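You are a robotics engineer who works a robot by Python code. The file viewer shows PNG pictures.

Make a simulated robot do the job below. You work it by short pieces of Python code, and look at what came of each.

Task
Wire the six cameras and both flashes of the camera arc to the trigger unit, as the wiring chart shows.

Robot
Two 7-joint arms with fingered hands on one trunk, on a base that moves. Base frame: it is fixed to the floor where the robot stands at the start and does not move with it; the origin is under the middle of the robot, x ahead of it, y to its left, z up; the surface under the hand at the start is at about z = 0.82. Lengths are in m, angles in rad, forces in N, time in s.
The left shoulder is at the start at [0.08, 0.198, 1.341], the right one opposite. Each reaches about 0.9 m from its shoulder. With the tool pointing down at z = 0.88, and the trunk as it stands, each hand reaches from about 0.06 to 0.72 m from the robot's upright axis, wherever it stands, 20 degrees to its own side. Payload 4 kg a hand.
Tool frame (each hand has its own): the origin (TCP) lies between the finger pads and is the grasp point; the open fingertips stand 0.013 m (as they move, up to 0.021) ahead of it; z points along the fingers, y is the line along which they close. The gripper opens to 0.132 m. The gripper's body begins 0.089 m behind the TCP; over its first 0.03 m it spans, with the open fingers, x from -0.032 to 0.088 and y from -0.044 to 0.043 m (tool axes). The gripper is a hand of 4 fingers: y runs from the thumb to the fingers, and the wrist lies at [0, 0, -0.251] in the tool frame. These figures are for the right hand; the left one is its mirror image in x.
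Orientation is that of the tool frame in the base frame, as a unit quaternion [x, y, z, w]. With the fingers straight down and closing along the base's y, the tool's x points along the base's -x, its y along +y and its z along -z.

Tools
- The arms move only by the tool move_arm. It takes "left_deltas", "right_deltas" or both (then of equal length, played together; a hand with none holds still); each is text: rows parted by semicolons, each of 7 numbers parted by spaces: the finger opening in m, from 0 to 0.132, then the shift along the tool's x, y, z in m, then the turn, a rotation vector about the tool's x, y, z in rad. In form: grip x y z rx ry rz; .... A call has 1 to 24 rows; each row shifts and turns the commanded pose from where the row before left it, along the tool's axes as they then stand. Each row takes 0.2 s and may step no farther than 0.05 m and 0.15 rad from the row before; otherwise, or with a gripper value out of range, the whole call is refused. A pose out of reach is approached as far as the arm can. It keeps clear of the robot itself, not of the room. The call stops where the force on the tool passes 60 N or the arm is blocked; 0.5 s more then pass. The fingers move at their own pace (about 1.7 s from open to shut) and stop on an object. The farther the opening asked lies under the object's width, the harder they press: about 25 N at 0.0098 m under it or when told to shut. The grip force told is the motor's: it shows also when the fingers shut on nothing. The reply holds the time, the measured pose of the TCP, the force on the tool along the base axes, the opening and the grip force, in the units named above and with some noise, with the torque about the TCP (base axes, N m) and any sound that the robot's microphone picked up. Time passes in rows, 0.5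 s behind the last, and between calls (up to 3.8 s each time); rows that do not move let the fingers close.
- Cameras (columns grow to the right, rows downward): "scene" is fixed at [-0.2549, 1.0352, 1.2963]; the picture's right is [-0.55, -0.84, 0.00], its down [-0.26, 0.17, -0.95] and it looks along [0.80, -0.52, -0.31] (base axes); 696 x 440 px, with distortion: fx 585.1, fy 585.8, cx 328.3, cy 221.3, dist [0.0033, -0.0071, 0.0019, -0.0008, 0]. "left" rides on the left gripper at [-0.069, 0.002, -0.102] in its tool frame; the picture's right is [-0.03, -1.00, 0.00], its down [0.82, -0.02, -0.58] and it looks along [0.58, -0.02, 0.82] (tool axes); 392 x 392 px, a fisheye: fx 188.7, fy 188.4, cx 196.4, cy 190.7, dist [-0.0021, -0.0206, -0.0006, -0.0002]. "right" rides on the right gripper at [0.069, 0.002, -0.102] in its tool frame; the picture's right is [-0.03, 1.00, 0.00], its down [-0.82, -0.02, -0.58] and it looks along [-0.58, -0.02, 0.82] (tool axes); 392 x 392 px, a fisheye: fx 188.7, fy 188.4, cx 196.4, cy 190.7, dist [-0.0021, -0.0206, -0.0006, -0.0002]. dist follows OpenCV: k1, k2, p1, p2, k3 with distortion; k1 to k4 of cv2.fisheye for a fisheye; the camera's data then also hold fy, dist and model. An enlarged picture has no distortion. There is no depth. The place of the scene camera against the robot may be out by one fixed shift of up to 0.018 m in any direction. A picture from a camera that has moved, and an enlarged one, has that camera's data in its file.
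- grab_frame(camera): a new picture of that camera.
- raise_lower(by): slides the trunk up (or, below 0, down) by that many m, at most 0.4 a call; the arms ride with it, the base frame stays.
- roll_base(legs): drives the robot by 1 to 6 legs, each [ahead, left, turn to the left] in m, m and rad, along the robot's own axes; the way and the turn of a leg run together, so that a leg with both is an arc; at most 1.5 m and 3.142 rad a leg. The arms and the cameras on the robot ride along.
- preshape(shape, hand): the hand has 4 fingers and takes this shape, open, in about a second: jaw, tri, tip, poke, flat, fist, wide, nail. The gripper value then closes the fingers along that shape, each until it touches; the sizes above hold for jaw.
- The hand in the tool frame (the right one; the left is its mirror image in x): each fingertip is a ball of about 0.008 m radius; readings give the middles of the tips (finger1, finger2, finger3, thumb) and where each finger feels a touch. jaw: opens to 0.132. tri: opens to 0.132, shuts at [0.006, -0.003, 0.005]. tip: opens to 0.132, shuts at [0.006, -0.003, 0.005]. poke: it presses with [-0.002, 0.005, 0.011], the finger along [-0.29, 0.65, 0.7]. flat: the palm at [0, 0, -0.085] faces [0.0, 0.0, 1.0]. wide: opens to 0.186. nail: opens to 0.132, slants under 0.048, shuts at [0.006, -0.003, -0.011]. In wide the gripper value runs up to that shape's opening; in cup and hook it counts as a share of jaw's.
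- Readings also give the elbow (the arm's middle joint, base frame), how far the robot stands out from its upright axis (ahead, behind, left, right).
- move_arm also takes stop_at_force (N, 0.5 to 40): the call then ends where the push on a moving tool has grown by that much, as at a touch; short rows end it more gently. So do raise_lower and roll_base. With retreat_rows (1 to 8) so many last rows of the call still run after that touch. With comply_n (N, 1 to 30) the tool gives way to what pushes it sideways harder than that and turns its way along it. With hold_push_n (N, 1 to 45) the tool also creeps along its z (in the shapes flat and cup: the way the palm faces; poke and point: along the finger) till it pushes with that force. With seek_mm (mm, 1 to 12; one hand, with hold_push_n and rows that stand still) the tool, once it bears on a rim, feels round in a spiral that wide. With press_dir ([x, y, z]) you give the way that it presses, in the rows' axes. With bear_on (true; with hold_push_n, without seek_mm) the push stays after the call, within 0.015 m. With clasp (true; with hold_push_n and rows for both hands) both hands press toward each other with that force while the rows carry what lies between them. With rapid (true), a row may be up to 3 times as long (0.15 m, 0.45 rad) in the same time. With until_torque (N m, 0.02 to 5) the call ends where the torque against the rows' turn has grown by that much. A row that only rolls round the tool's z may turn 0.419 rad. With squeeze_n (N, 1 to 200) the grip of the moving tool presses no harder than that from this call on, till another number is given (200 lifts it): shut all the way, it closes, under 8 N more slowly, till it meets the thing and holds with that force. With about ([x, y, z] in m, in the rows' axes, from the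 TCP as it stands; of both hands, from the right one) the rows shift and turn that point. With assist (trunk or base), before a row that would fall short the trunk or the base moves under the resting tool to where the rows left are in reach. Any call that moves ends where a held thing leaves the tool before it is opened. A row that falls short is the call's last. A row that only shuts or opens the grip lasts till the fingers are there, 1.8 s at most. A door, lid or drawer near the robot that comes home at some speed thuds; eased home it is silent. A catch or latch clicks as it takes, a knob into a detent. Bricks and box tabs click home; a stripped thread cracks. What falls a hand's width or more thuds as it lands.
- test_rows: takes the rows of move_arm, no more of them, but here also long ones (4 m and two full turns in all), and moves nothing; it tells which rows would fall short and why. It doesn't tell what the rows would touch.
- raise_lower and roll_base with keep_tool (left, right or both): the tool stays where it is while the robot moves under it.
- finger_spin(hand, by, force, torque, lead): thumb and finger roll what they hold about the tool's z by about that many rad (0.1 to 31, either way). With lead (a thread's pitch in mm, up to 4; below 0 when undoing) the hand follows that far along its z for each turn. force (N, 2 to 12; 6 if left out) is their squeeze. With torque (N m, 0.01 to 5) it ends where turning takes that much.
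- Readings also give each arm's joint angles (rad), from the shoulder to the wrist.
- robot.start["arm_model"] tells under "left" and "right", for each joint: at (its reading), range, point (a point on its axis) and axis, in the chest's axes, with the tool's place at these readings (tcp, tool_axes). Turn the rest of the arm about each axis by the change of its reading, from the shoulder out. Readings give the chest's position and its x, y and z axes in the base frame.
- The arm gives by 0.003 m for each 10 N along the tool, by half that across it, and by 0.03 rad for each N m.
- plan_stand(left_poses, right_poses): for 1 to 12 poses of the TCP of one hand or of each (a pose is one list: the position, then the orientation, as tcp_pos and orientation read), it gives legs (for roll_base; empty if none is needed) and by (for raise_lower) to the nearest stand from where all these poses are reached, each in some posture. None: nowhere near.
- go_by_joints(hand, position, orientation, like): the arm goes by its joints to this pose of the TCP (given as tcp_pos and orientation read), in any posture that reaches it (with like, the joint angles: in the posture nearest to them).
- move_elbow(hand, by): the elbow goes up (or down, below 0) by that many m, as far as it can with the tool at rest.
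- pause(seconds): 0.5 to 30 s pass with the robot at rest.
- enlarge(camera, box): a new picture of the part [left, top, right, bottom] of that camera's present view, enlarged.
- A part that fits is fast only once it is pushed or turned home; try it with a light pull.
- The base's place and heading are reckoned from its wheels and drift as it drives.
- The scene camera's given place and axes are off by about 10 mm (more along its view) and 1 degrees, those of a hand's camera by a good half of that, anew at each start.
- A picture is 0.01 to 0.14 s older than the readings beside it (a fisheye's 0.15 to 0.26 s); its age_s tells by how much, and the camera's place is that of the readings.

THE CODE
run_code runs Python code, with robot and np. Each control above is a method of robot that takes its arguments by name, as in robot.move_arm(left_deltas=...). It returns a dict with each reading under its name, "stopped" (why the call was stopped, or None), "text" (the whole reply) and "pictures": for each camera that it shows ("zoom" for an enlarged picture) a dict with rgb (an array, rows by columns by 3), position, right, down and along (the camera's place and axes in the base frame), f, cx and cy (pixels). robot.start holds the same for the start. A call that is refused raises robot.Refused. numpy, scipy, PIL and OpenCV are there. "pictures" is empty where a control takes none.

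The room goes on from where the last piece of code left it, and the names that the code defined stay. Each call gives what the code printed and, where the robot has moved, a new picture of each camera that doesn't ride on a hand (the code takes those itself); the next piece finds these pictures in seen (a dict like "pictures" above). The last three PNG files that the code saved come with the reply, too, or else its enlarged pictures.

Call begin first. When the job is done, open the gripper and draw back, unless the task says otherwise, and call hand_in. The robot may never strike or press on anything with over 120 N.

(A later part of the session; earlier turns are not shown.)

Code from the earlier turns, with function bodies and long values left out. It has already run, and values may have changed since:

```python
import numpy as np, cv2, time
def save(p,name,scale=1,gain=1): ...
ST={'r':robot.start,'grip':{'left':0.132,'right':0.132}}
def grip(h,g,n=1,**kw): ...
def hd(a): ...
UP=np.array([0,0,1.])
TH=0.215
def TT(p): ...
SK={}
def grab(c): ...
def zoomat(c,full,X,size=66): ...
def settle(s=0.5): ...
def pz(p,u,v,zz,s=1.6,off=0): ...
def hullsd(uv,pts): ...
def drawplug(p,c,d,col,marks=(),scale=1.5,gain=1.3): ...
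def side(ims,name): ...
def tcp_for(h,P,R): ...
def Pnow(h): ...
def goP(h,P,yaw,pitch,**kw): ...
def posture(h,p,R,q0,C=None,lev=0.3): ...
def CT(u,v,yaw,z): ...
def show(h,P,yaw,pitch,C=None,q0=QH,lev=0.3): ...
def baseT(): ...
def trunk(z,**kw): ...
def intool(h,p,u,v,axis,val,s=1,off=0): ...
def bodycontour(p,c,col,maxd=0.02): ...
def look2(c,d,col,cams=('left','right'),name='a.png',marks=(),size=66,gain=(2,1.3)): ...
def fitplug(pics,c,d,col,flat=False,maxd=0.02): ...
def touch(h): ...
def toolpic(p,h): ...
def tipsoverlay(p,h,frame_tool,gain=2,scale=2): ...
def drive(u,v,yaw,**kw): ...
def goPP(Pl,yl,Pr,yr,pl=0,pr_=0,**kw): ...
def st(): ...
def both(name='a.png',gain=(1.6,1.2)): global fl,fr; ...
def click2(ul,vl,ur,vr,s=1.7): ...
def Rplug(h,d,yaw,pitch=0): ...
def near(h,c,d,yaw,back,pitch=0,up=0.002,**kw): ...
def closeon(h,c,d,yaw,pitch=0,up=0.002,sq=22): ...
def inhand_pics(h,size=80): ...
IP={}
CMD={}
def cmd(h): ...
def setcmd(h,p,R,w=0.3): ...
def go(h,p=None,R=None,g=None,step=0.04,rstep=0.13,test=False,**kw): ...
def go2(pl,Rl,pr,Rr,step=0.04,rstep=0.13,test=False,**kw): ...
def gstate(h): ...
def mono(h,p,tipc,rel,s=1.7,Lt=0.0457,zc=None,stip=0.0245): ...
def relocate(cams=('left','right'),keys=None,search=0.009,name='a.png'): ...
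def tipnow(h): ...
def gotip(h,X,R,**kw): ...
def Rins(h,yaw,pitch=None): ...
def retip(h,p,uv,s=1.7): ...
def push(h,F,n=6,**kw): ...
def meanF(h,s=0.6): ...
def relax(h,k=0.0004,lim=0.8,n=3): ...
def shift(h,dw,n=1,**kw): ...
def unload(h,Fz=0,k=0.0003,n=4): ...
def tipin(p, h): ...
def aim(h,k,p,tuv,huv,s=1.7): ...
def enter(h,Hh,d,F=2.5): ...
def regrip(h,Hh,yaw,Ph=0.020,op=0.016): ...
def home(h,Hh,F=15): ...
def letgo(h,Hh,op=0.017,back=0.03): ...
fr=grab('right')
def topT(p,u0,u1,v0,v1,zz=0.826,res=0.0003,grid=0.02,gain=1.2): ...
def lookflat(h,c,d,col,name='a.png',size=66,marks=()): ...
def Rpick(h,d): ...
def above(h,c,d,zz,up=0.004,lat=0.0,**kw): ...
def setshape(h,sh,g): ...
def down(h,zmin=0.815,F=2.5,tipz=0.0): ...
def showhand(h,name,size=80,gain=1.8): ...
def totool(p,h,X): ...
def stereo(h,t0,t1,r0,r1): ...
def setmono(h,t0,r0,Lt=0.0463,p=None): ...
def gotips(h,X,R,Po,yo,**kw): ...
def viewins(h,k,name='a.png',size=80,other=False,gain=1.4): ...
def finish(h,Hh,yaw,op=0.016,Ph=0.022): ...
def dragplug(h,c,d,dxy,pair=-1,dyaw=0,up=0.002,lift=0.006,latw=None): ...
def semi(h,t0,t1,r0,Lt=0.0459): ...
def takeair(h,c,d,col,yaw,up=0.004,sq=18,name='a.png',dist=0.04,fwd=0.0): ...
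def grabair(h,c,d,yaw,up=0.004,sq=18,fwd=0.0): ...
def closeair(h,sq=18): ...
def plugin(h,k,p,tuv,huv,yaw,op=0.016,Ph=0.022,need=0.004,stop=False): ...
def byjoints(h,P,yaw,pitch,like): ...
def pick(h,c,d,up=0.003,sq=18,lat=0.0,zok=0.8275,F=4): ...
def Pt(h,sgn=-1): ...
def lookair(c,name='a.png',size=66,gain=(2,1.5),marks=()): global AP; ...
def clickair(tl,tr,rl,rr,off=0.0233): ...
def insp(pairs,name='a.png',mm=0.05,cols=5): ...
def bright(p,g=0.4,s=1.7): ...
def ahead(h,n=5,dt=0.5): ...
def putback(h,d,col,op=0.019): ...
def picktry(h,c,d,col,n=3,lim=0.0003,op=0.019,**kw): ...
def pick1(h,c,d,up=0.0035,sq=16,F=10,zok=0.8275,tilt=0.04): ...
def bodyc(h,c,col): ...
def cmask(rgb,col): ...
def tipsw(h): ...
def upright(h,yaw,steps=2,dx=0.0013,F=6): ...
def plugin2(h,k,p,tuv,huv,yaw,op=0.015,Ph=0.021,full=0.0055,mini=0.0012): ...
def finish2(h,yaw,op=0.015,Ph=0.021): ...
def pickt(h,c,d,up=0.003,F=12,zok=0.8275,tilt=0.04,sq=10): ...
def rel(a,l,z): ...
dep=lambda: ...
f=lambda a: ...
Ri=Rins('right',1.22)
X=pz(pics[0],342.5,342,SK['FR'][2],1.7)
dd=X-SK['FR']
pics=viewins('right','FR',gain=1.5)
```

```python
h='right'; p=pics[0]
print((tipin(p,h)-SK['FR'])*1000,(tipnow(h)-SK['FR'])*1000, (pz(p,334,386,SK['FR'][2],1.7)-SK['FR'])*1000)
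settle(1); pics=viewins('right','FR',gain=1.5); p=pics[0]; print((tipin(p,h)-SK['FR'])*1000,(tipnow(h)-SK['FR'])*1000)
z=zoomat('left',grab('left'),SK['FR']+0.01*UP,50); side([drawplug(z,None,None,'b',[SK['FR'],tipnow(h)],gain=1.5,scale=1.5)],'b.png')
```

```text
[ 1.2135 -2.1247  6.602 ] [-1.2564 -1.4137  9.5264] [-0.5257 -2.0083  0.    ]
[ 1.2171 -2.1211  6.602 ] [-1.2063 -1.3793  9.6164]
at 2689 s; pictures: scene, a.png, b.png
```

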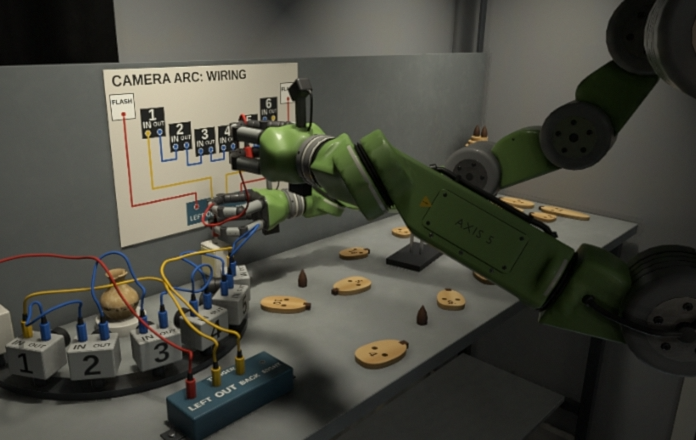

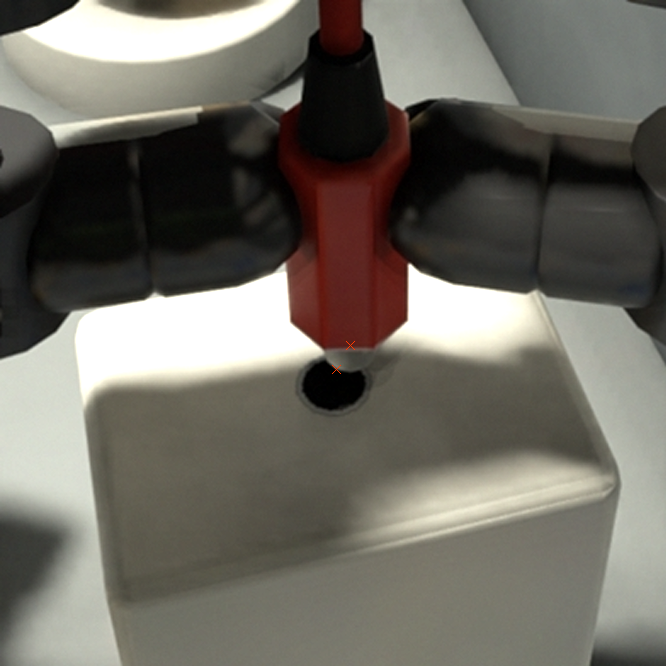

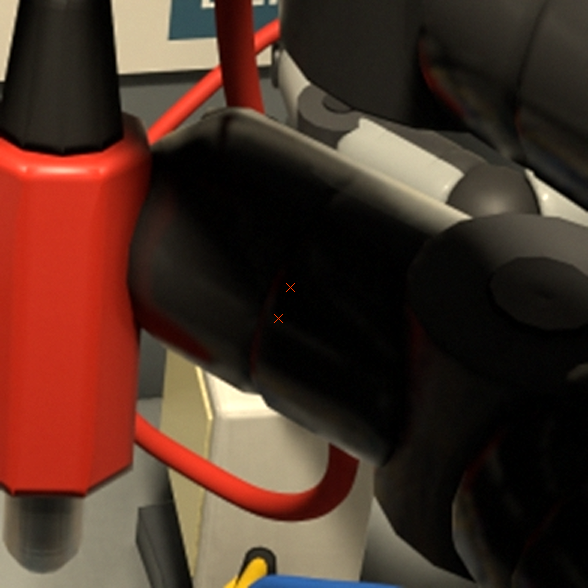

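```python
yaw=1.22
z0=np.mean([Pnow(h)[2],(settle(0.5),Pnow(h)[2])[1]])
Hh,d=aim(h,'FR',pics[0],(350,346),(334,386)); d[:2]+=-0.0005*hd(TH+yaw)[:2]; enter(h,Hh,d); ST['H']=Hh
push(h,4,n=5); print('depth %.1f'%(dep()*1000)); pics=viewins(h,'FR',gain=2)
```

```text
hole-tip [-1.738   0.2023 -6.5368] hole-map [-0.5216 -2.0042  0.    ]
STOP stopped in row 10 (right hand): the force on the tool changed by as much as was asked; the commanded pose now lies on the row's line, as far along as the tool got
tip depth 2.4 F [0.98, 0.23, 0.03]
moved [ 0.6  1.  -0.4] F [0.09, 0.06, 2.51] [-0.8, -0.9, 3.3] M [-0.02, 0.0, 0.02] []
right grip: ahead of pads 0.0 mm, skew 0.9, z -11.9, x -17.8, halfgap 11.0, gf 15 Q None None
depth 1.0
at 2695 s; pictures: scene, a.png
```

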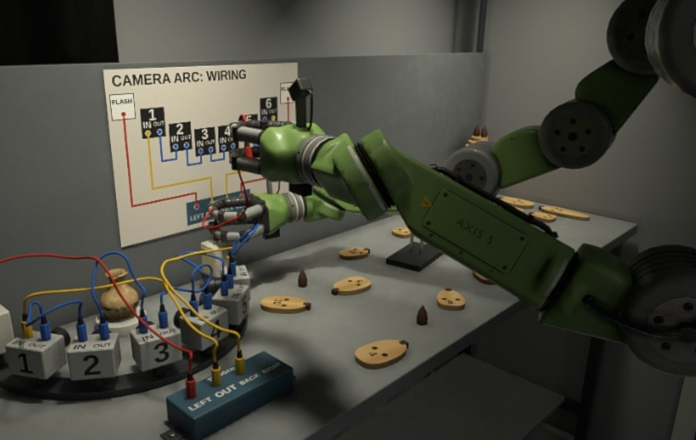

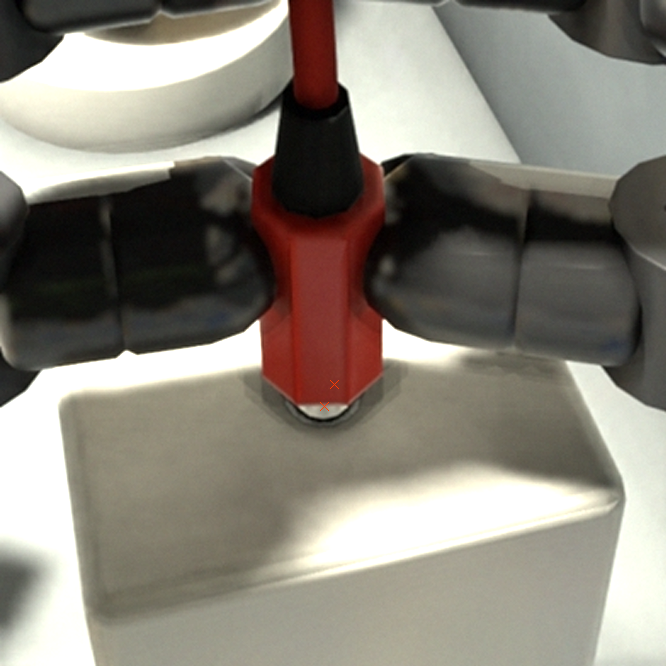

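```python
push(h,8,n=6); print('depth %.1f'%(dep()*1000))
unload(h,Fz=3); grip(h,0.0,n=2,squeeze_n=23); gstate(h); ok=home(h,ST['H']); print('depth %.1f'%(dep()*1000)); pics=viewins(h,'FR',gain=2)
```

```text
moved [ 0.2 -0.5 -2.3] F [-0.15, -0.13, 6.02] [-0.7, 0.3, 7.9] M [-0.08, 0.05, -0.01] []
right grip: ahead of pads -0.3 mm, skew 0.3, z -12.2, x -17.4, halfgap 11.0, gf 16 Q None None
depth 3.3
 unloaded F [-0.23  0.05  4.  ] P z 0.9438
right grip: ahead of pads 0.3 mm, skew 0.3, z -11.8, x -18.2, halfgap 10.1, gf 23 Q None None
moved [ 0.4  0.6 -5.8] F [-0.44, 0.32, 10.43] [-1.8, 0.4, 14.7] M [-0.2, 0.07, -0.03] ['heard: snap']
right grip: ahead of pads -0.4 mm, skew -0.2, z -12.2, x -17.8, halfgap 9.8, gf 23 Q None None
SNAP P above top 17.9 [None, [-0.0178, 0.006, -0.0123], [-0.0179, -0.0061, -0.0121], None]
depth 9.0
at 2703 s; pictures: scene, a.png
```

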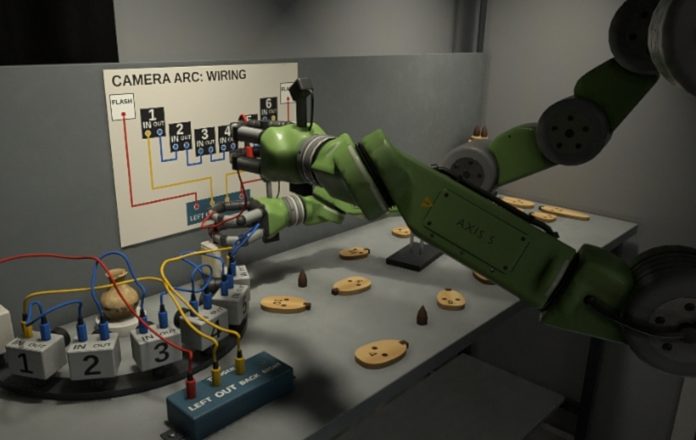

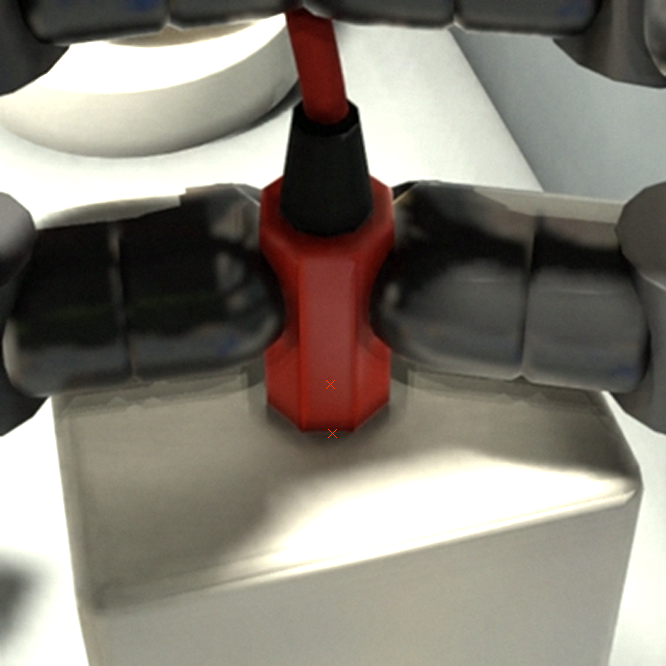

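```python
z=letgo(h,ST['H'],op=0.017,back=0.03); side([drawplug(z,None,None,'b',gain=1.5,scale=1.5)],'b.png'); both('a.png'); st(); ahead('left',3)
```

```text
unloaded F [0.4  0.82 7.28] P z 0.9376
left P [0.616  0.5205 1.1284] yaw -0.20 pitch -0.00 q [-0.031, -0.803, 1.349, 1.454, 1.143, -0.764, 0.939] F [0.2, -0.3, 0.9] w 0.0001 touch [None, [0.0174, 0.006, 0.0053], [0.0176, -0.0054, 0.0047], None]
right P [0.8114 0.391  0.9401] yaw 1.22 pitch 0.05 q [0.243, 0.41, 0.414, 0.579, 1.965, -1.312, 0.204] F [0.4, -0.1, 0.1] w 0.0178 touch None
t 2710.8 base [0.075  0.269  0.351  1.2971] []
left ahead [-0.7 -0.6 -0.1] mean -0.43 halfgap 10.7 w 0.0001
at 2712 s; pictures: scene, b.png, a.png
```

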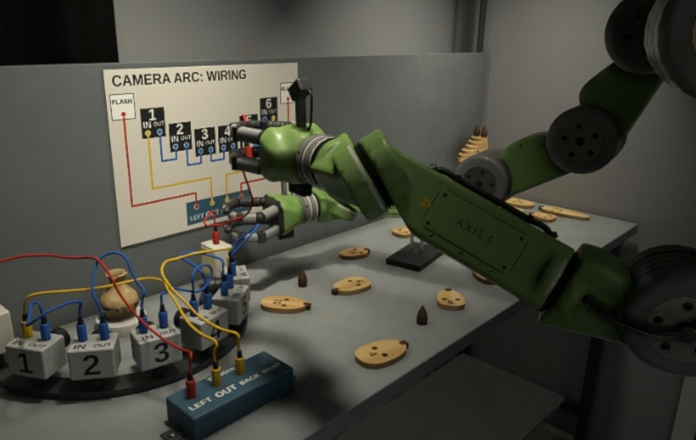

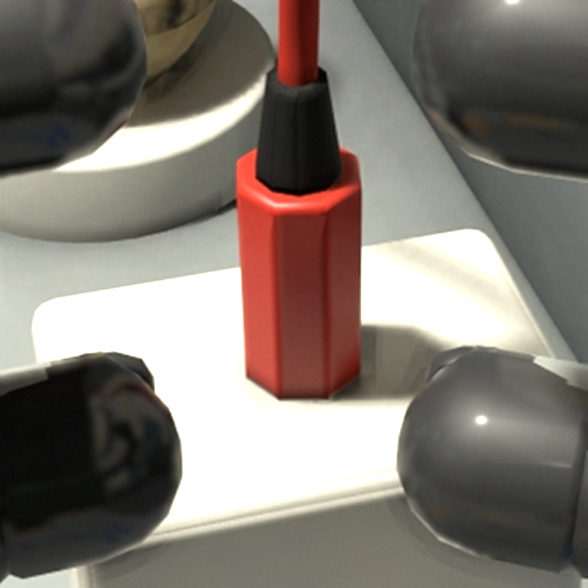

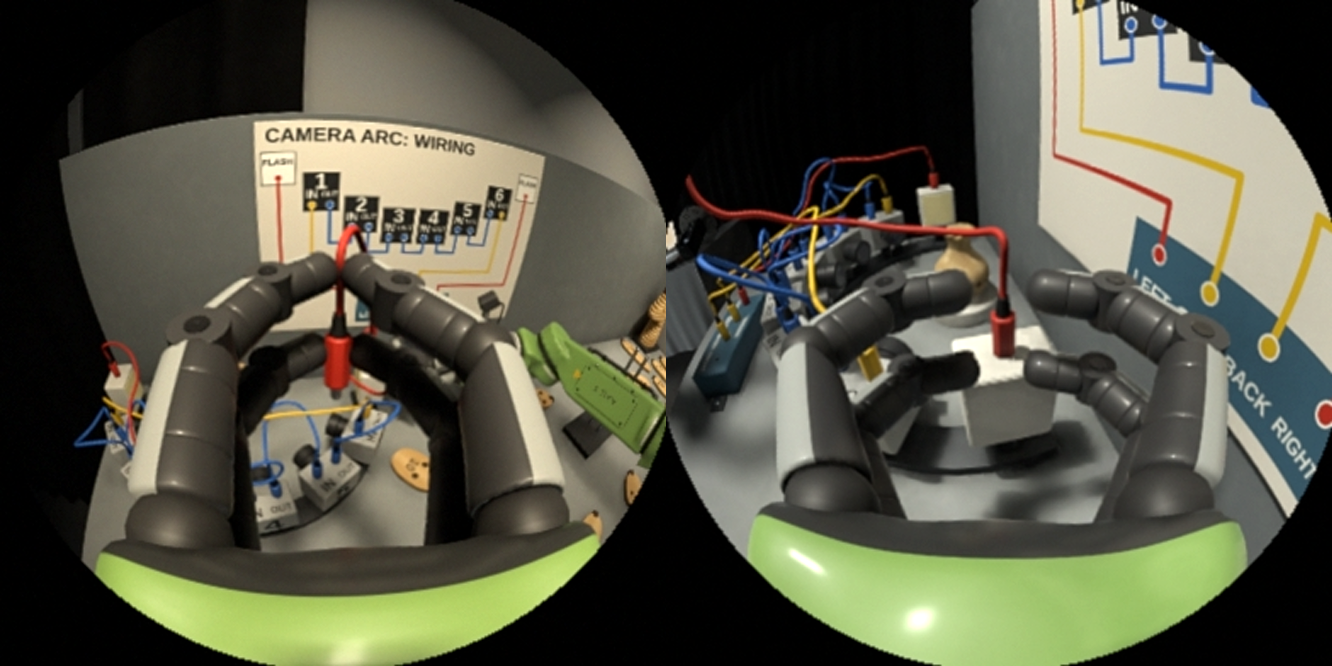

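```python
goP('right',(0.80,0.365,0.965),1.22,0.05,step=0.008,rstep=0.04)
goP('right',(0.795,0.35,1.08),1.2,0.1,step=0.015,rstep=0.05)
goP('right',(0.76,0.29,1.21),1.1,0.1,step=0.02,rstep=0.05)
goP('left',(0.60,0.47,1.09),-0.15,0.0,step=0.008,rstep=0.04); settle(); st()
C=CT(-0.08,0.19,0.35,1.22)
for P,y in [((0.60,0.47,1.09),-0.15),((0.55,0.48,0.95),-0.1),((0.538,0.565,0.89),0.15),((0.538,0.565,0.89),0.3)]: show('left',P,y,-0.04,C=C)
show('right',(0.57,0.33,0.98),1.2,0.15,C=C)
```

```text
left P [0.5996 0.4713 1.0898] yaw -0.15 pitch -0.00 q [-0.241, -0.951, 1.321, 1.494, 0.864, -0.447, 0.969] F [-0.4, -1.0, 0.6] w 0.0001 touch [None, [0.0182, 0.0055, 0.0047], [0.0181, -0.0045, 0.0045], None]
right P [0.7604 0.2896 1.2095] yaw 1.10 pitch 0.10 q [0.431, 0.0, 1.15, 1.077, 1.719, -1.59, 1.19] F [0.6, -0.2, 0.1] w 0.0178 touch None
t 2720.7 base [0.075  0.269  0.351  1.2964] []
left (0.6, 0.47, 1.09) -0.15 q [-0.1  -0.2   1.36  0.78  1.08 -0.59  0.88] err 0.0000 mg 0.30 elbow [0.06 0.43 1.02] wrist [0.34 0.51 1.1 ]
left (0.55, 0.48, 0.95) -0.1 q [-0.07 -0.35  1.02  1.03  1.46 -0.45  0.38] err 0.0000 mg 0.64 elbow [-0.    0.42  0.95] wrist [0.29 0.51 0.96]
left (0.538, 0.565, 0.89) 0.15 q [-0.01 -0.23  0.73  1.1   1.69 -0.22  0.  ] err 0.0000 mg 0.92 elbow [-0.01  0.42  0.93] wrist [0.28 0.53 0.9 ]
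left (0.538, 0.565, 0.89) 0.3 q [-0.12 -0.23  0.71  1.13  1.5   0.08  0.03] err 0.0000 mg 0.92 elbow [-0.01  0.42  0.92] wrist [0.29 0.49 0.9 ]
right (0.57, 0.33, 0.98) 1.2 q [ 0.17 -0.26  1.36  0.64  1.64 -1.25  0.64] err 0.0000 mg 0.30 elbow [0.18 0.05 1.01] wrist [0.48 0.11 1.03]
at 2721 s; pictures: scene
```

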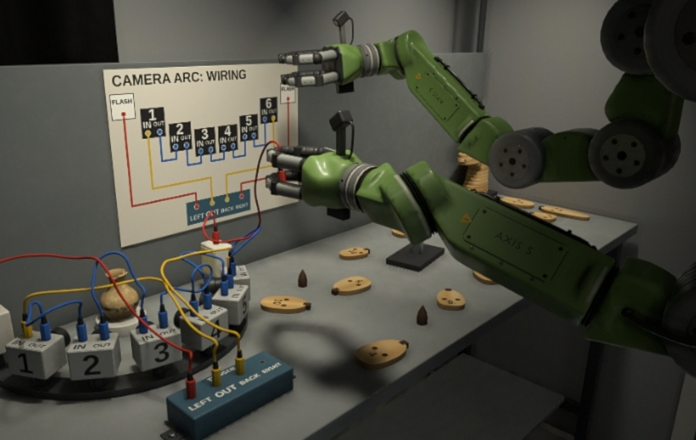

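```python
drive(-0.08,0.19,0.35,keep_tool='left'); trunk(1.22,keep_tool='left'); CMD.clear(); settle(); st()
goP('left',(0.56,0.47,1.02),-0.15,0.0,step=0.008,rstep=0.04)
goP('left',(0.545,0.48,0.935),-0.1,-0.04,step=0.008,rstep=0.04); settle()
goP('right',(0.585,0.32,1.0),1.25,0.2,step=0.015,rstep=0.05); settle(); st(); both('a.png'); ahead('left',3)
```

```text
base [-0.078   0.1917  0.339   1.2966]
left P [0.6001 0.4677 1.0891] yaw -0.16 pitch -0.00 q [-0.096, -0.162, 1.185, 0.988, 0.969, -0.679, 1.04] F [0.5, 0.4, 0.0] w 0.0001 touch [None, [0.0179, 0.0065, 0.0057], [0.0178, -0.0062, 0.0047], None]
right P [0.6046 0.2055 1.1326] yaw 1.09 pitch 0.10 q [0.431, 0.005, 1.073, 1.14, 1.721, -1.588, 1.178] F [0.1, 0.8, 0.5] w 0.0178 touch None
t 2729.0 base [-0.0779  0.1916  0.339   1.235 ] []
left P [0.5448 0.4809 0.9357] yaw -0.10 pitch -0.04 q [-0.063, -0.274, 0.756, 1.26, 1.381, -0.461, 0.463] F [1.4, -0.8, 0.1] w 0.0001 touch [None, [0.0181, 0.0064, 0.0049], [0.0178, -0.0065, 0.0047], None]
right P [0.5844 0.322  0.9992] yaw 1.25 pitch 0.20 q [0.195, 0.014, 0.89, 1.07, 1.609, -1.468, 0.934] F [-0.6, 0.4, 0.1] w 0.0178 touch None
t 2737.9 base [-0.0779  0.1916  0.339   1.2227] []
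left ahead [-0.1  0.  -0.3] mean -0.12 halfgap 10.7 w 0.0001
at 2739 s; pictures: scene, a.png
```

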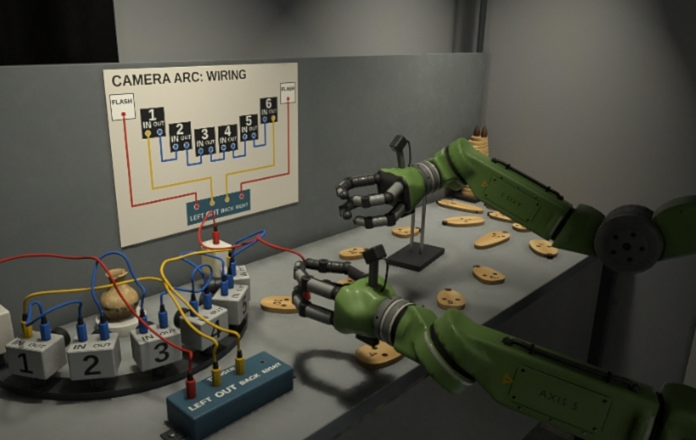

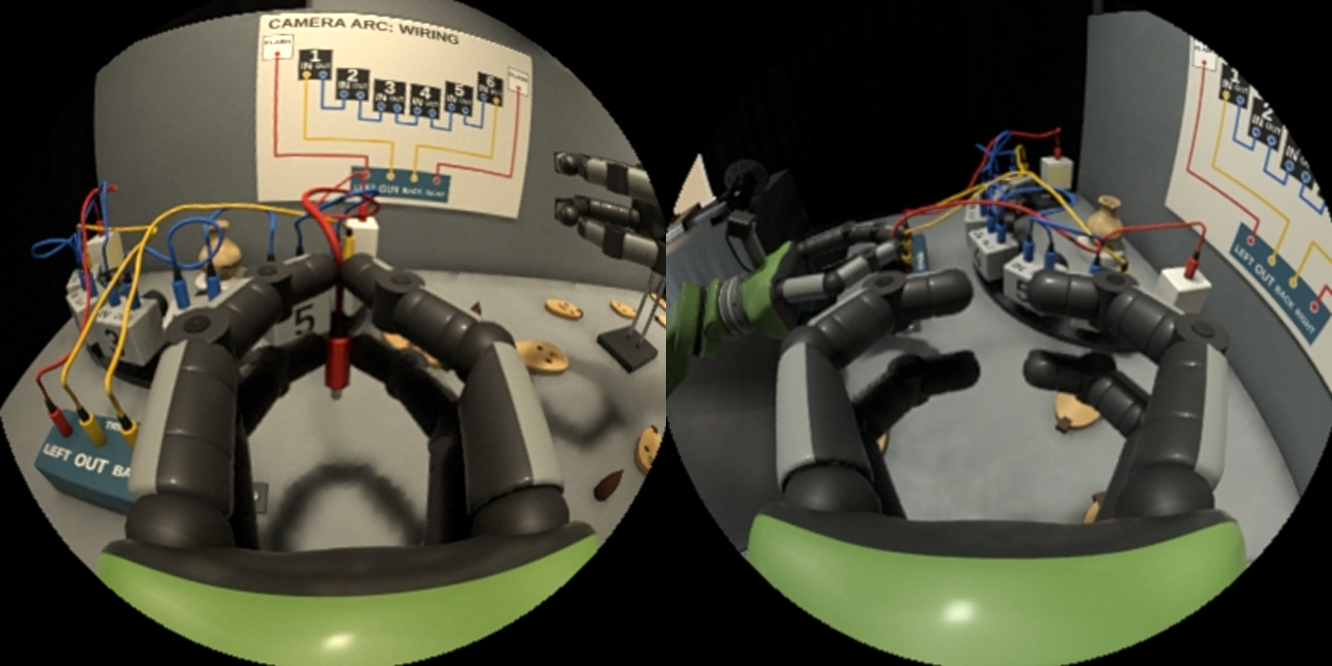

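```python
goP('left',(0.53,0.53,0.912),0.15,-0.04,step=0.006,rstep=0.03)
grip('right',0.09,n=1); goP('right',(0.555,0.38,0.945),1.4,0.1,step=0.012,rstep=0.05); settle(1); st(); both('b.png'); showhand('left','a.png',gain=1.6)
```

```text
left P [0.5292 0.5315 0.9099] yaw 0.14 pitch -0.04 q [-0.091, -0.356, 0.812, 1.203, 1.183, -0.131, 0.459] F [1.2, -0.4, -0.2] w 0.0001 touch [None, [0.0185, 0.007, 0.0054], [0.0177, -0.0062, 0.0045], None]
right P [0.5546 0.3798 0.9452] yaw 1.40 pitch 0.11 q [0.099, 0.072, 0.723, 0.976, 1.773, -1.408, 0.665] F [-0.1, 0.3, 0.1] w 0.0891 touch None
t 2746.4 base [-0.0779  0.1916  0.339   1.2219] []
at 2746 s; pictures: scene, b.png, a.png
```

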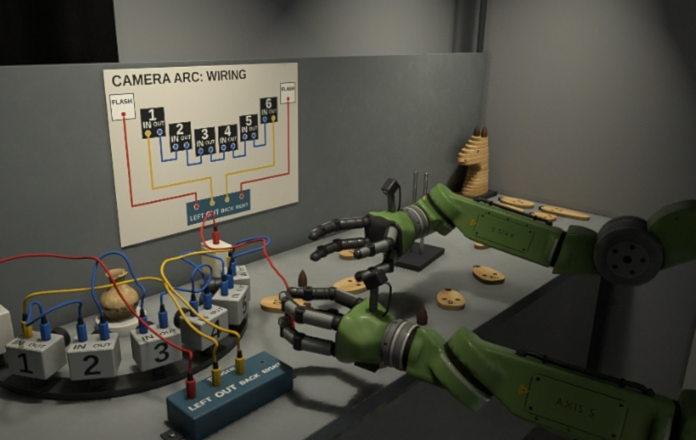

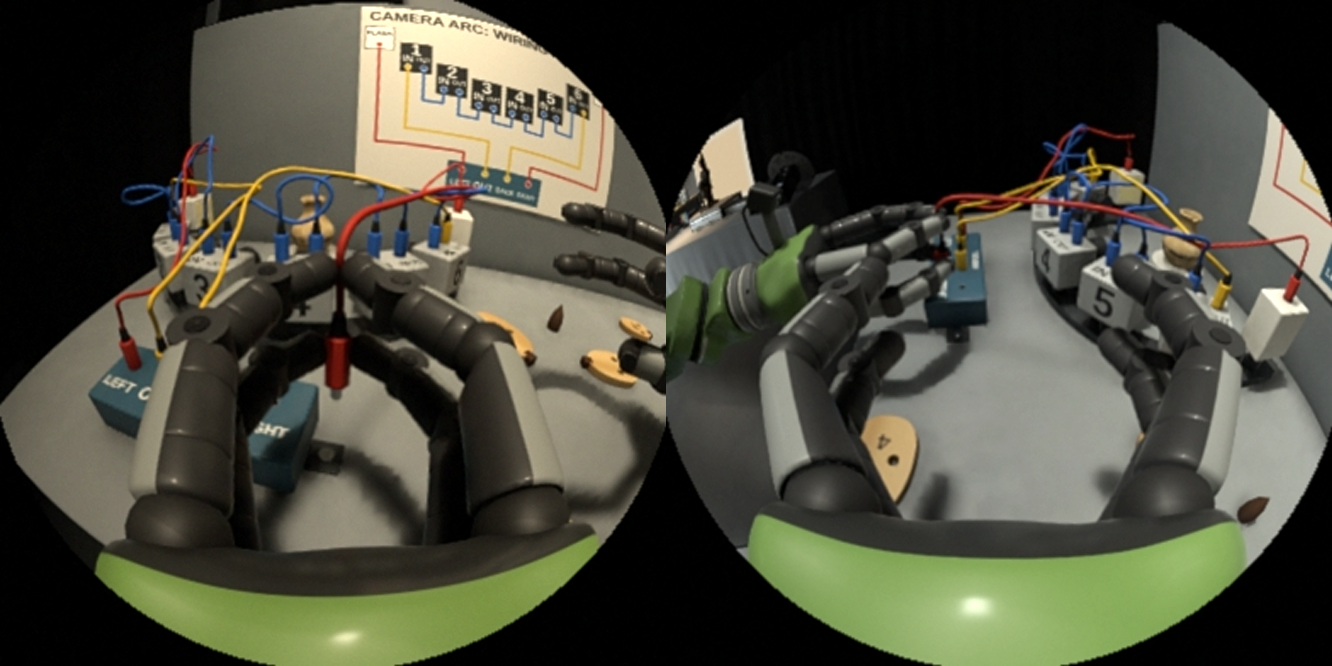

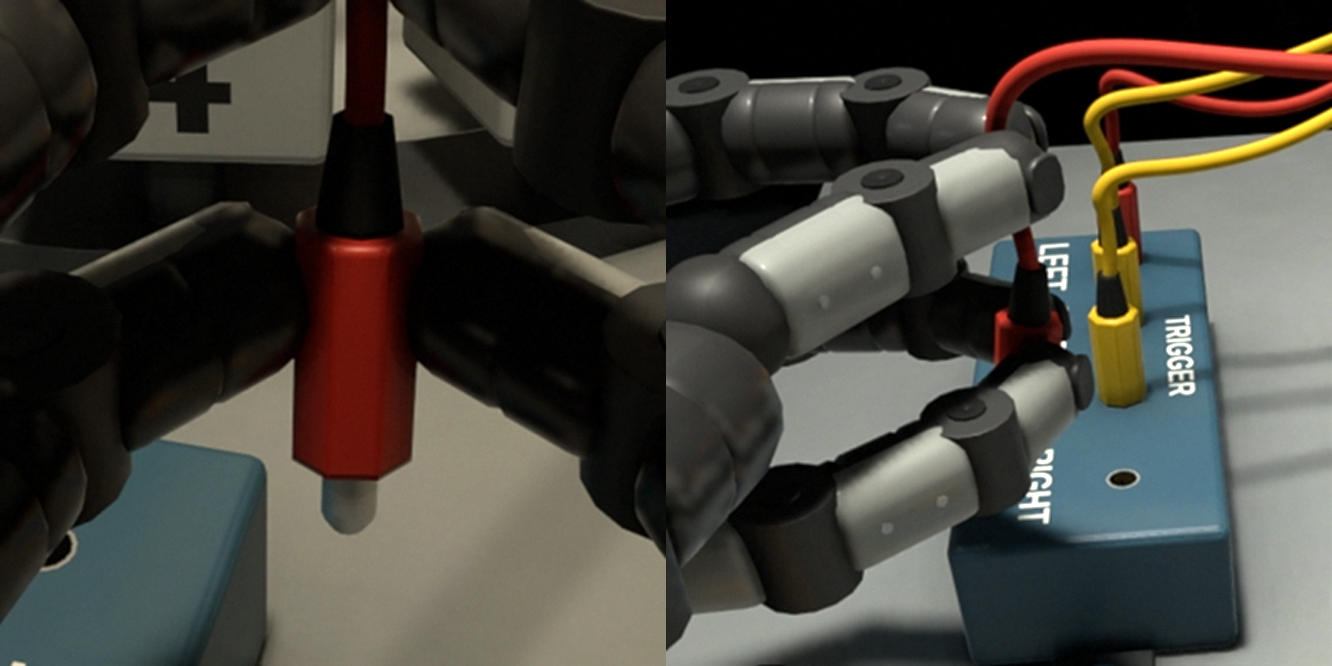

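```python
h='left'; yaw=0.2
setmono('left',(348.5,508),(363,118),Lt=0.040)
X=pz(IP['left'][1],1123-666,478,SK['TR'][2],1.7); X2=pz(IP['left'][0],48,547,SK['TR'][2],1.7); print(TT(X),TT(X2),TT(SK['TR']))
dd=X2-SK['TR']
for k in SK: SK[k]=SK[k]+dd*[1,1,0]
Ri=Rins('left',yaw,pitch=-0.04)
gotip('left',SK['TR']+0.022*UP-0.010*hd(TH+yaw),Ri,step=0.005,stop_at_force=4); settle()
gotip('left',SK['TR']+0.010*UP,Ri,step=0.003,stop_at_force=3); settle(1); pics=viewins('left','TR',gain=1.8); st()
z=zoomat('right',grab('right'),SK['TR']+0.02*UP,66); side([drawplug(z,None,None,'b',[SK['TR'],tipnow(h)],gain=1.5,scale=1.5)],'b.png')
```

```text
left mono (array([ 0.0428,  0.0009, -0.0022]), array([ 0.951 ,  0.0069, -0.309 ]))
[0.5453 0.5676 0.8564] [0.5456 0.5686 0.8564] [0.5411 0.565  0.8564]
left P [0.5536 0.5701 0.8893] yaw 0.21 pitch -0.04 q [-0.044, -0.108, 0.504, 1.248, 1.281, -0.115, 0.358] F [-0.7, -0.7, 1.3] w 0.0001 touch [None, [0.0179, 0.0058, 0.0049], [0.0186, -0.0062, 0.0049], None]
right P [0.5547 0.38   0.9451] yaw 1.40 pitch 0.11 q [0.099, 0.07, 0.723, 0.977, 1.773, -1.408, 0.667] F [-0.4, 0.6, -0.7] w 0.0891 touch None
t 2751.9 base [-0.0779  0.1916  0.339   1.2219] []
at 2752 s; pictures: scene, a.png, b.png
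```

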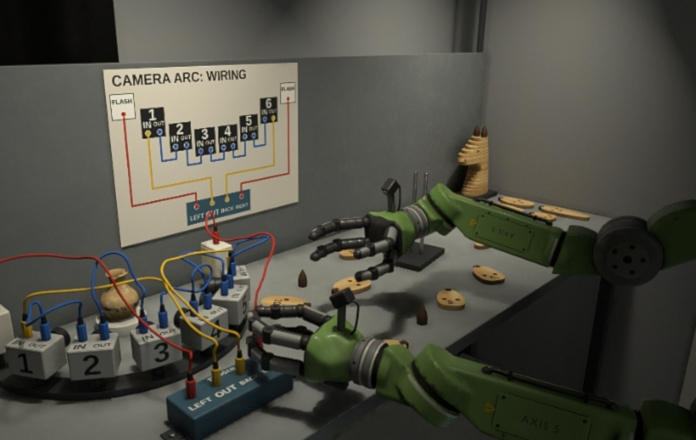

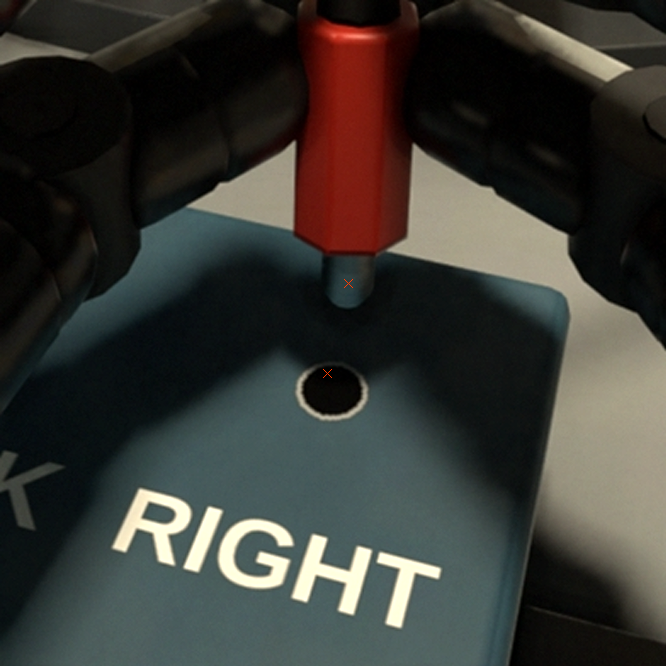

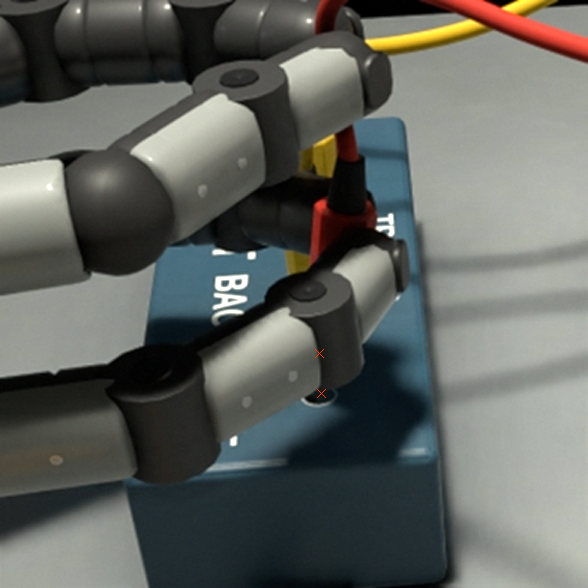

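```python
z0=np.mean([Pnow(h)[2],(settle(0.5),Pnow(h)[2])[1]])
Hh,d=aim(h,'TR',pics[0],(348,281),(332.5,391)); enter(h,Hh,d,F=2); ST['H']=Hh
push(h,3,n=4); print('depth %.1f'%(dep()*1000)); pics=viewins(h,'TR',gain=2.2)
z=zoomat('right',grab('right'),SK['TR']+0.02*UP,66); side([drawplug(z,None,None,'b',[Hh,Hh+0.035*UP],gain=1.5,scale=1.5)],'b.png')
```

```text
hole-tip [ -5.1041  -0.8543 -11.0657] hole-map [-1.921  -1.4797  0.    ]
STOP stopped in row 16 (left hand): the force on the tool changed by as much as was asked; the commanded pose now lies on the row's line, as far along as the tool got
tip depth -2.0 F [-0.02, 0.25, 0.19]
moved [-0.3 -0.3  0.2] F [0.86, 0.44, 1.73] [0.7, 1.3, 2.7] M [0.07, -0.05, 0.0] []
left grip: ahead of pads -0.4 mm, skew -0.8, z 4.9, x 18.3, halfgap 10.7, gf 10 Q None None
depth 0.6
at 2759 s; pictures: scene, a.png, b.png
```

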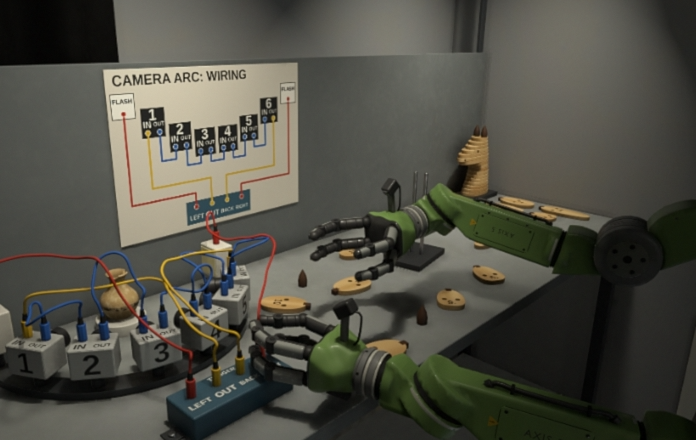

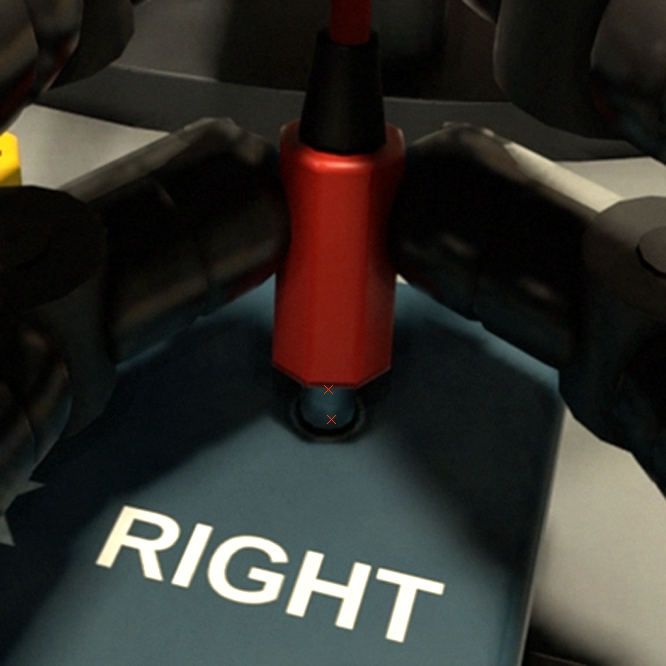

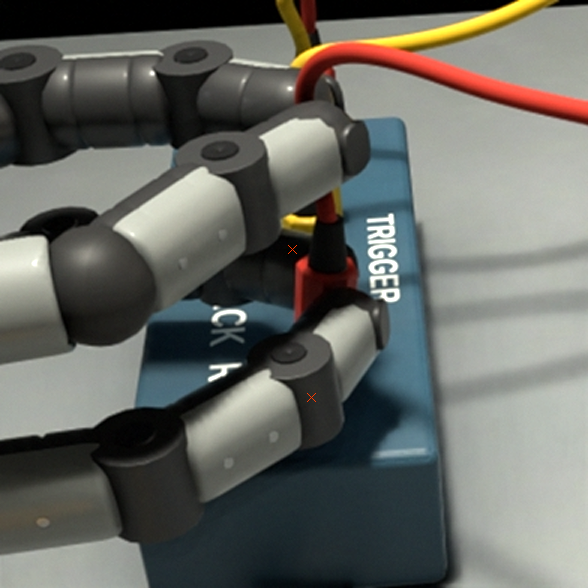

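```python
for i in range(3):
    shift(h,-0.0011*hd(TH+yaw)); push(h,4+i*0.5,n=4); print('depth %.1f'%(dep()*1000))
pics=viewins(h,'TR',gain=2.2)
z=zoomat('right',grab('right'),SK['TR']+0.02*UP,66); side([drawplug(z,None,None,'b',[X,X+0.035*UP],gain=1.5,scale=1.5)],'b.png'); st()
```

```text
moved [ 0.1  0.3 -0.4] F [1.05, 0.76, 3.31] [1.6, 0.8, 4.3] M [0.05, -0.07, 0.01] []
left grip: ahead of pads -0.1 mm, skew 0.9, z 5.2, x 18.2, halfgap 10.7, gf 11 Q None None
depth 1.0
moved [-0.4 -0.3  0. ] F [1.4, 0.76, 3.68] [2.0, 0.6, 4.0] M [0.05, -0.09, 0.0] []
left grip: ahead of pads -0.1 mm, skew -0.9, z 5.2, x 18.3, halfgap 10.7, gf 10 Q None None
depth 1.7
moved [-1.7  0.5  0.2] F [1.6, 1.08, 4.6] [1.8, 0.7, 4.1] M [0.04, -0.1, -0.02] []
left grip: ahead of pads -0.0 mm, skew 0.3, z 5.2, x 18.1, halfgap 10.7, gf 10 Q None None
depth 1.5
left P [0.5461 0.5698 0.8768] yaw 0.20 pitch -0.04 q [-0.04, -0.019, 0.271, 1.388, 1.395, -0.117, 0.244] F [1.7, 0.8, 4.8] w 0.0001 touch [None, [0.0188, 0.0059, 0.0055], [0.0184, -0.0053, 0.005], None]
right P [0.5545 0.3797 0.9453] yaw 1.40 pitch 0.11 q [0.099, 0.072, 0.723, 0.976, 1.773, -1.407, 0.665] F [0.1, 0.3, -0.4] w 0.0891 touch None
t 2765.2 base [-0.0779  0.1916  0.339   1.2219] []
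at 2765 s; pictures: scene, a.png, b.png
```

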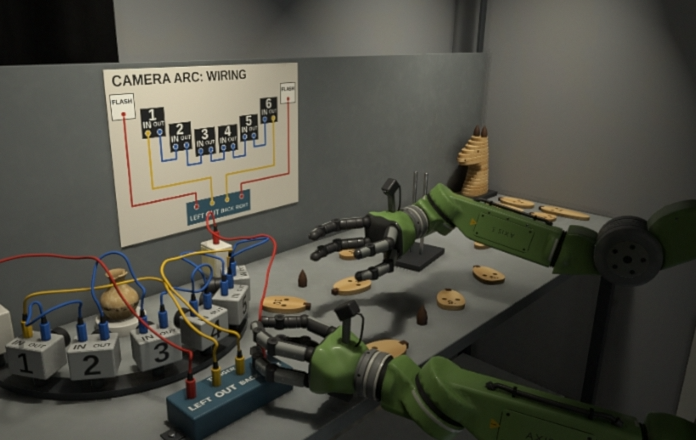

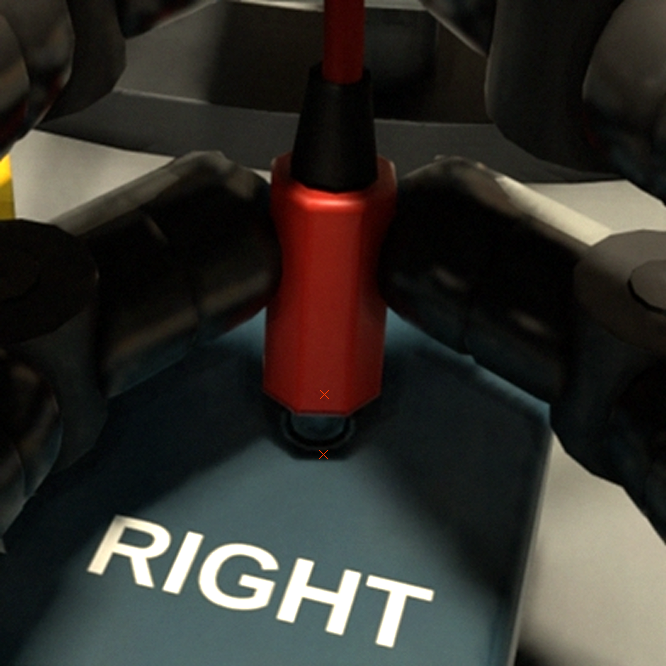

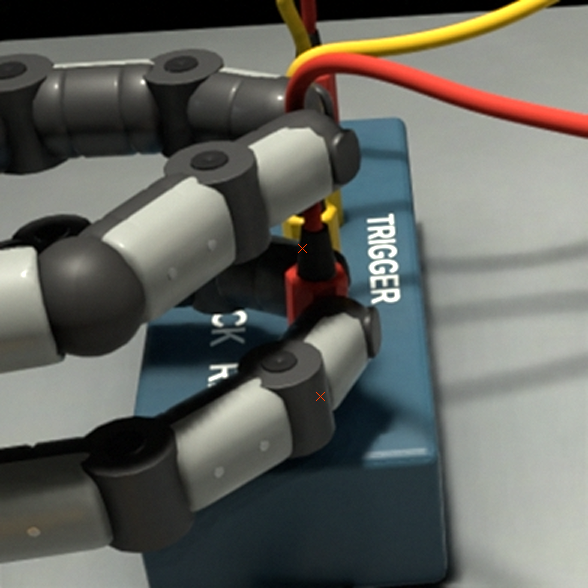

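```python
shift(h,-0.0010*hd(TH+yaw)+0.0007*hd(TH+yaw+np.pi/2)); push(h,6,n=5); print('depth %.1f'%(dep()*1000))
push(h,7.5,n=5); print('depth %.1f'%(dep()*1000))
pics=viewins(h,'TR',gain=2.2)
z=zoomat('right',grab('right'),SK['TR']+0.02*UP,66); side([drawplug(z,None,None,'b',[X,X+0.035*UP],gain=1.5,scale=1.5)],'b.png'); st()
```

```text
moved [ 0.3  0.2 -0.3] F [1.77, 0.46, 5.03] [2.0, 0.0, 5.2] M [0.0, -0.11, -0.03] []
left grip: ahead of pads 0.1 mm, skew -0.5, z 5.5, x 18.1, halfgap 10.7, gf 10 Q None None
depth 3.2
moved [-1.6 -2.4  0.9] F [1.64, 0.8, 6.06] [2.9, 0.9, 6.7] M [0.07, -0.09, 0.0] []
left grip: ahead of pads -0.7 mm, skew 0.1, z 4.5, x 18.4, halfgap 10.7, gf 10 Q None None
depth 2.3
left P [0.5444 0.5694 0.8759] yaw 0.20 pitch -0.05 q [-0.038, -0.003, 0.236, 1.407, 1.415, -0.119, 0.223] F [1.9, -0.1, 6.6] w 0.0001 touch [None, [0.0181, 0.0057, 0.0041], [0.0178, -0.0059, 0.0051], None]
right P [0.5547 0.3792 0.946 ] yaw 1.40 pitch 0.10 q [0.099, 0.072, 0.723, 0.976, 1.773, -1.407, 0.665] F [1.2, 0.2, 0.4] w 0.0891 touch None
t 2769.0 base [-0.0779  0.1916  0.339   1.2235] []
at 2769 s; pictures: scene, a.png, b.png
```

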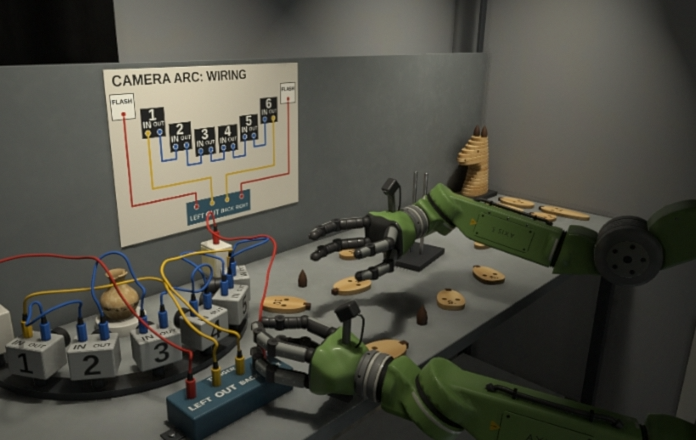

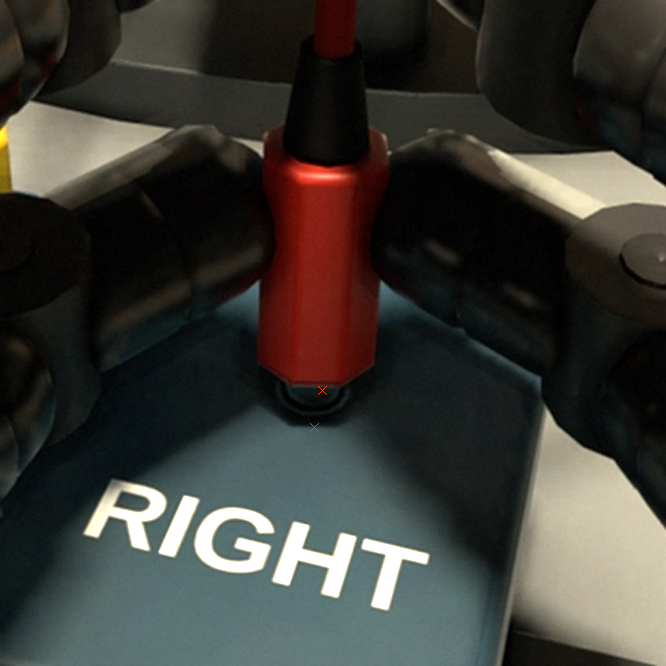

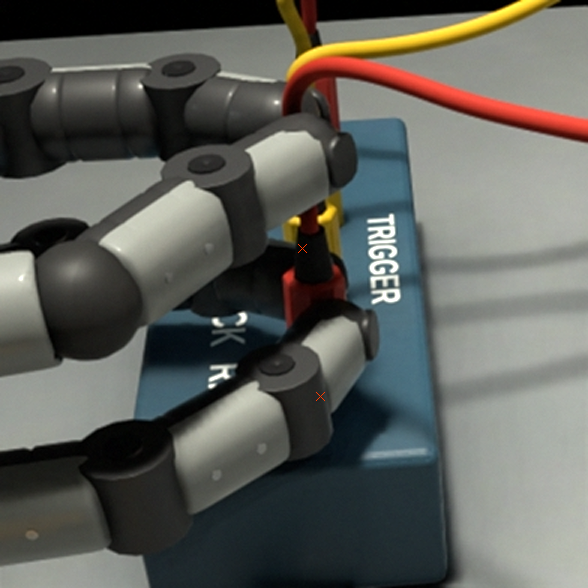

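```python
shift(h,-0.0010*hd(TH+yaw)); push(h,7.5,n=5); print('depth %.1f'%(dep()*1000))
grip(h,0.0,n=2,squeeze_n=23); gstate(h); push(h,9,n=5); print('depth %.1f'%(dep()*1000))
ok=home(h,ST['H']); print('depth %.1f'%(dep()*1000)); pics=viewins(h,'TR',gain=2.2)
z=zoomat('right',grab('right'),SK['TR']+0.02*UP,66); side([drawplug(z,None,None,'b',[X,X+0.035*UP],gain=1.5,scale=1.5)],'b.png'); st()
```

```text
moved [-0.5 -0.1 -0.4] F [1.83, 0.38, 6.79] [1.5, 0.6, 6.3] M [0.04, -0.12, 0.0] []
left grip: ahead of pads 0.0 mm, skew -0.2, z 5.3, x 18.1, halfgap 10.7, gf 10 Q None None
depth 3.0
left grip: ahead of pads -0.6 mm, skew 0.3, z 4.9, x 17.8, halfgap 10.8, gf 23 Q None None
moved [-1.   0.7 -0.7] F [1.37, 0.57, 7.98] [0.1, -0.5, 8.6] M [0.03, -0.09, -0.03] []
left grip: ahead of pads -0.2 mm, skew -0.7, z 5.2, x 17.9, halfgap 10.8, gf 23 Q None None
depth 3.9
moved [ 1.1 -1.4 -5.9] F [0.8, 0.51, 11.25] [-0.2, -0.1, 14.2] M [0.03, -0.09, 0.0] ['heard: snap']
left grip: ahead of pads -0.2 mm, skew -1.0, z 5.3, x 17.6, halfgap 10.8, gf 23 Q None None
SNAP P above top 12.1 [None, [0.0175, 0.0064, 0.0048], [0.0177, -0.0062, 0.0058], None]
depth 9.8
left P [0.5448 0.5688 0.8685] yaw 0.20 pitch -0.06 q [-0.037, 0.096, 0.033, 1.499, 1.581, -0.117, 0.061] F [-0.6, 0.7, 14.2] w 0.0001 touch [None, [0.0177, 0.0063, 0.0057], [0.0191, -0.0062, 0.0051], None]
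right P [0.5541 0.3808 0.9449] yaw 1.40 pitch 0.11 q [0.099, 0.075, 0.721, 0.974, 1.773, -1.407, 0.663] F [0.1, -1.3, -0.5] w 0.0891 touch None
t 2777.3 base [-0.0779  0.1916  0.339   1.2212] []
at 2778 s; pictures: scene, a.png, b.png
```

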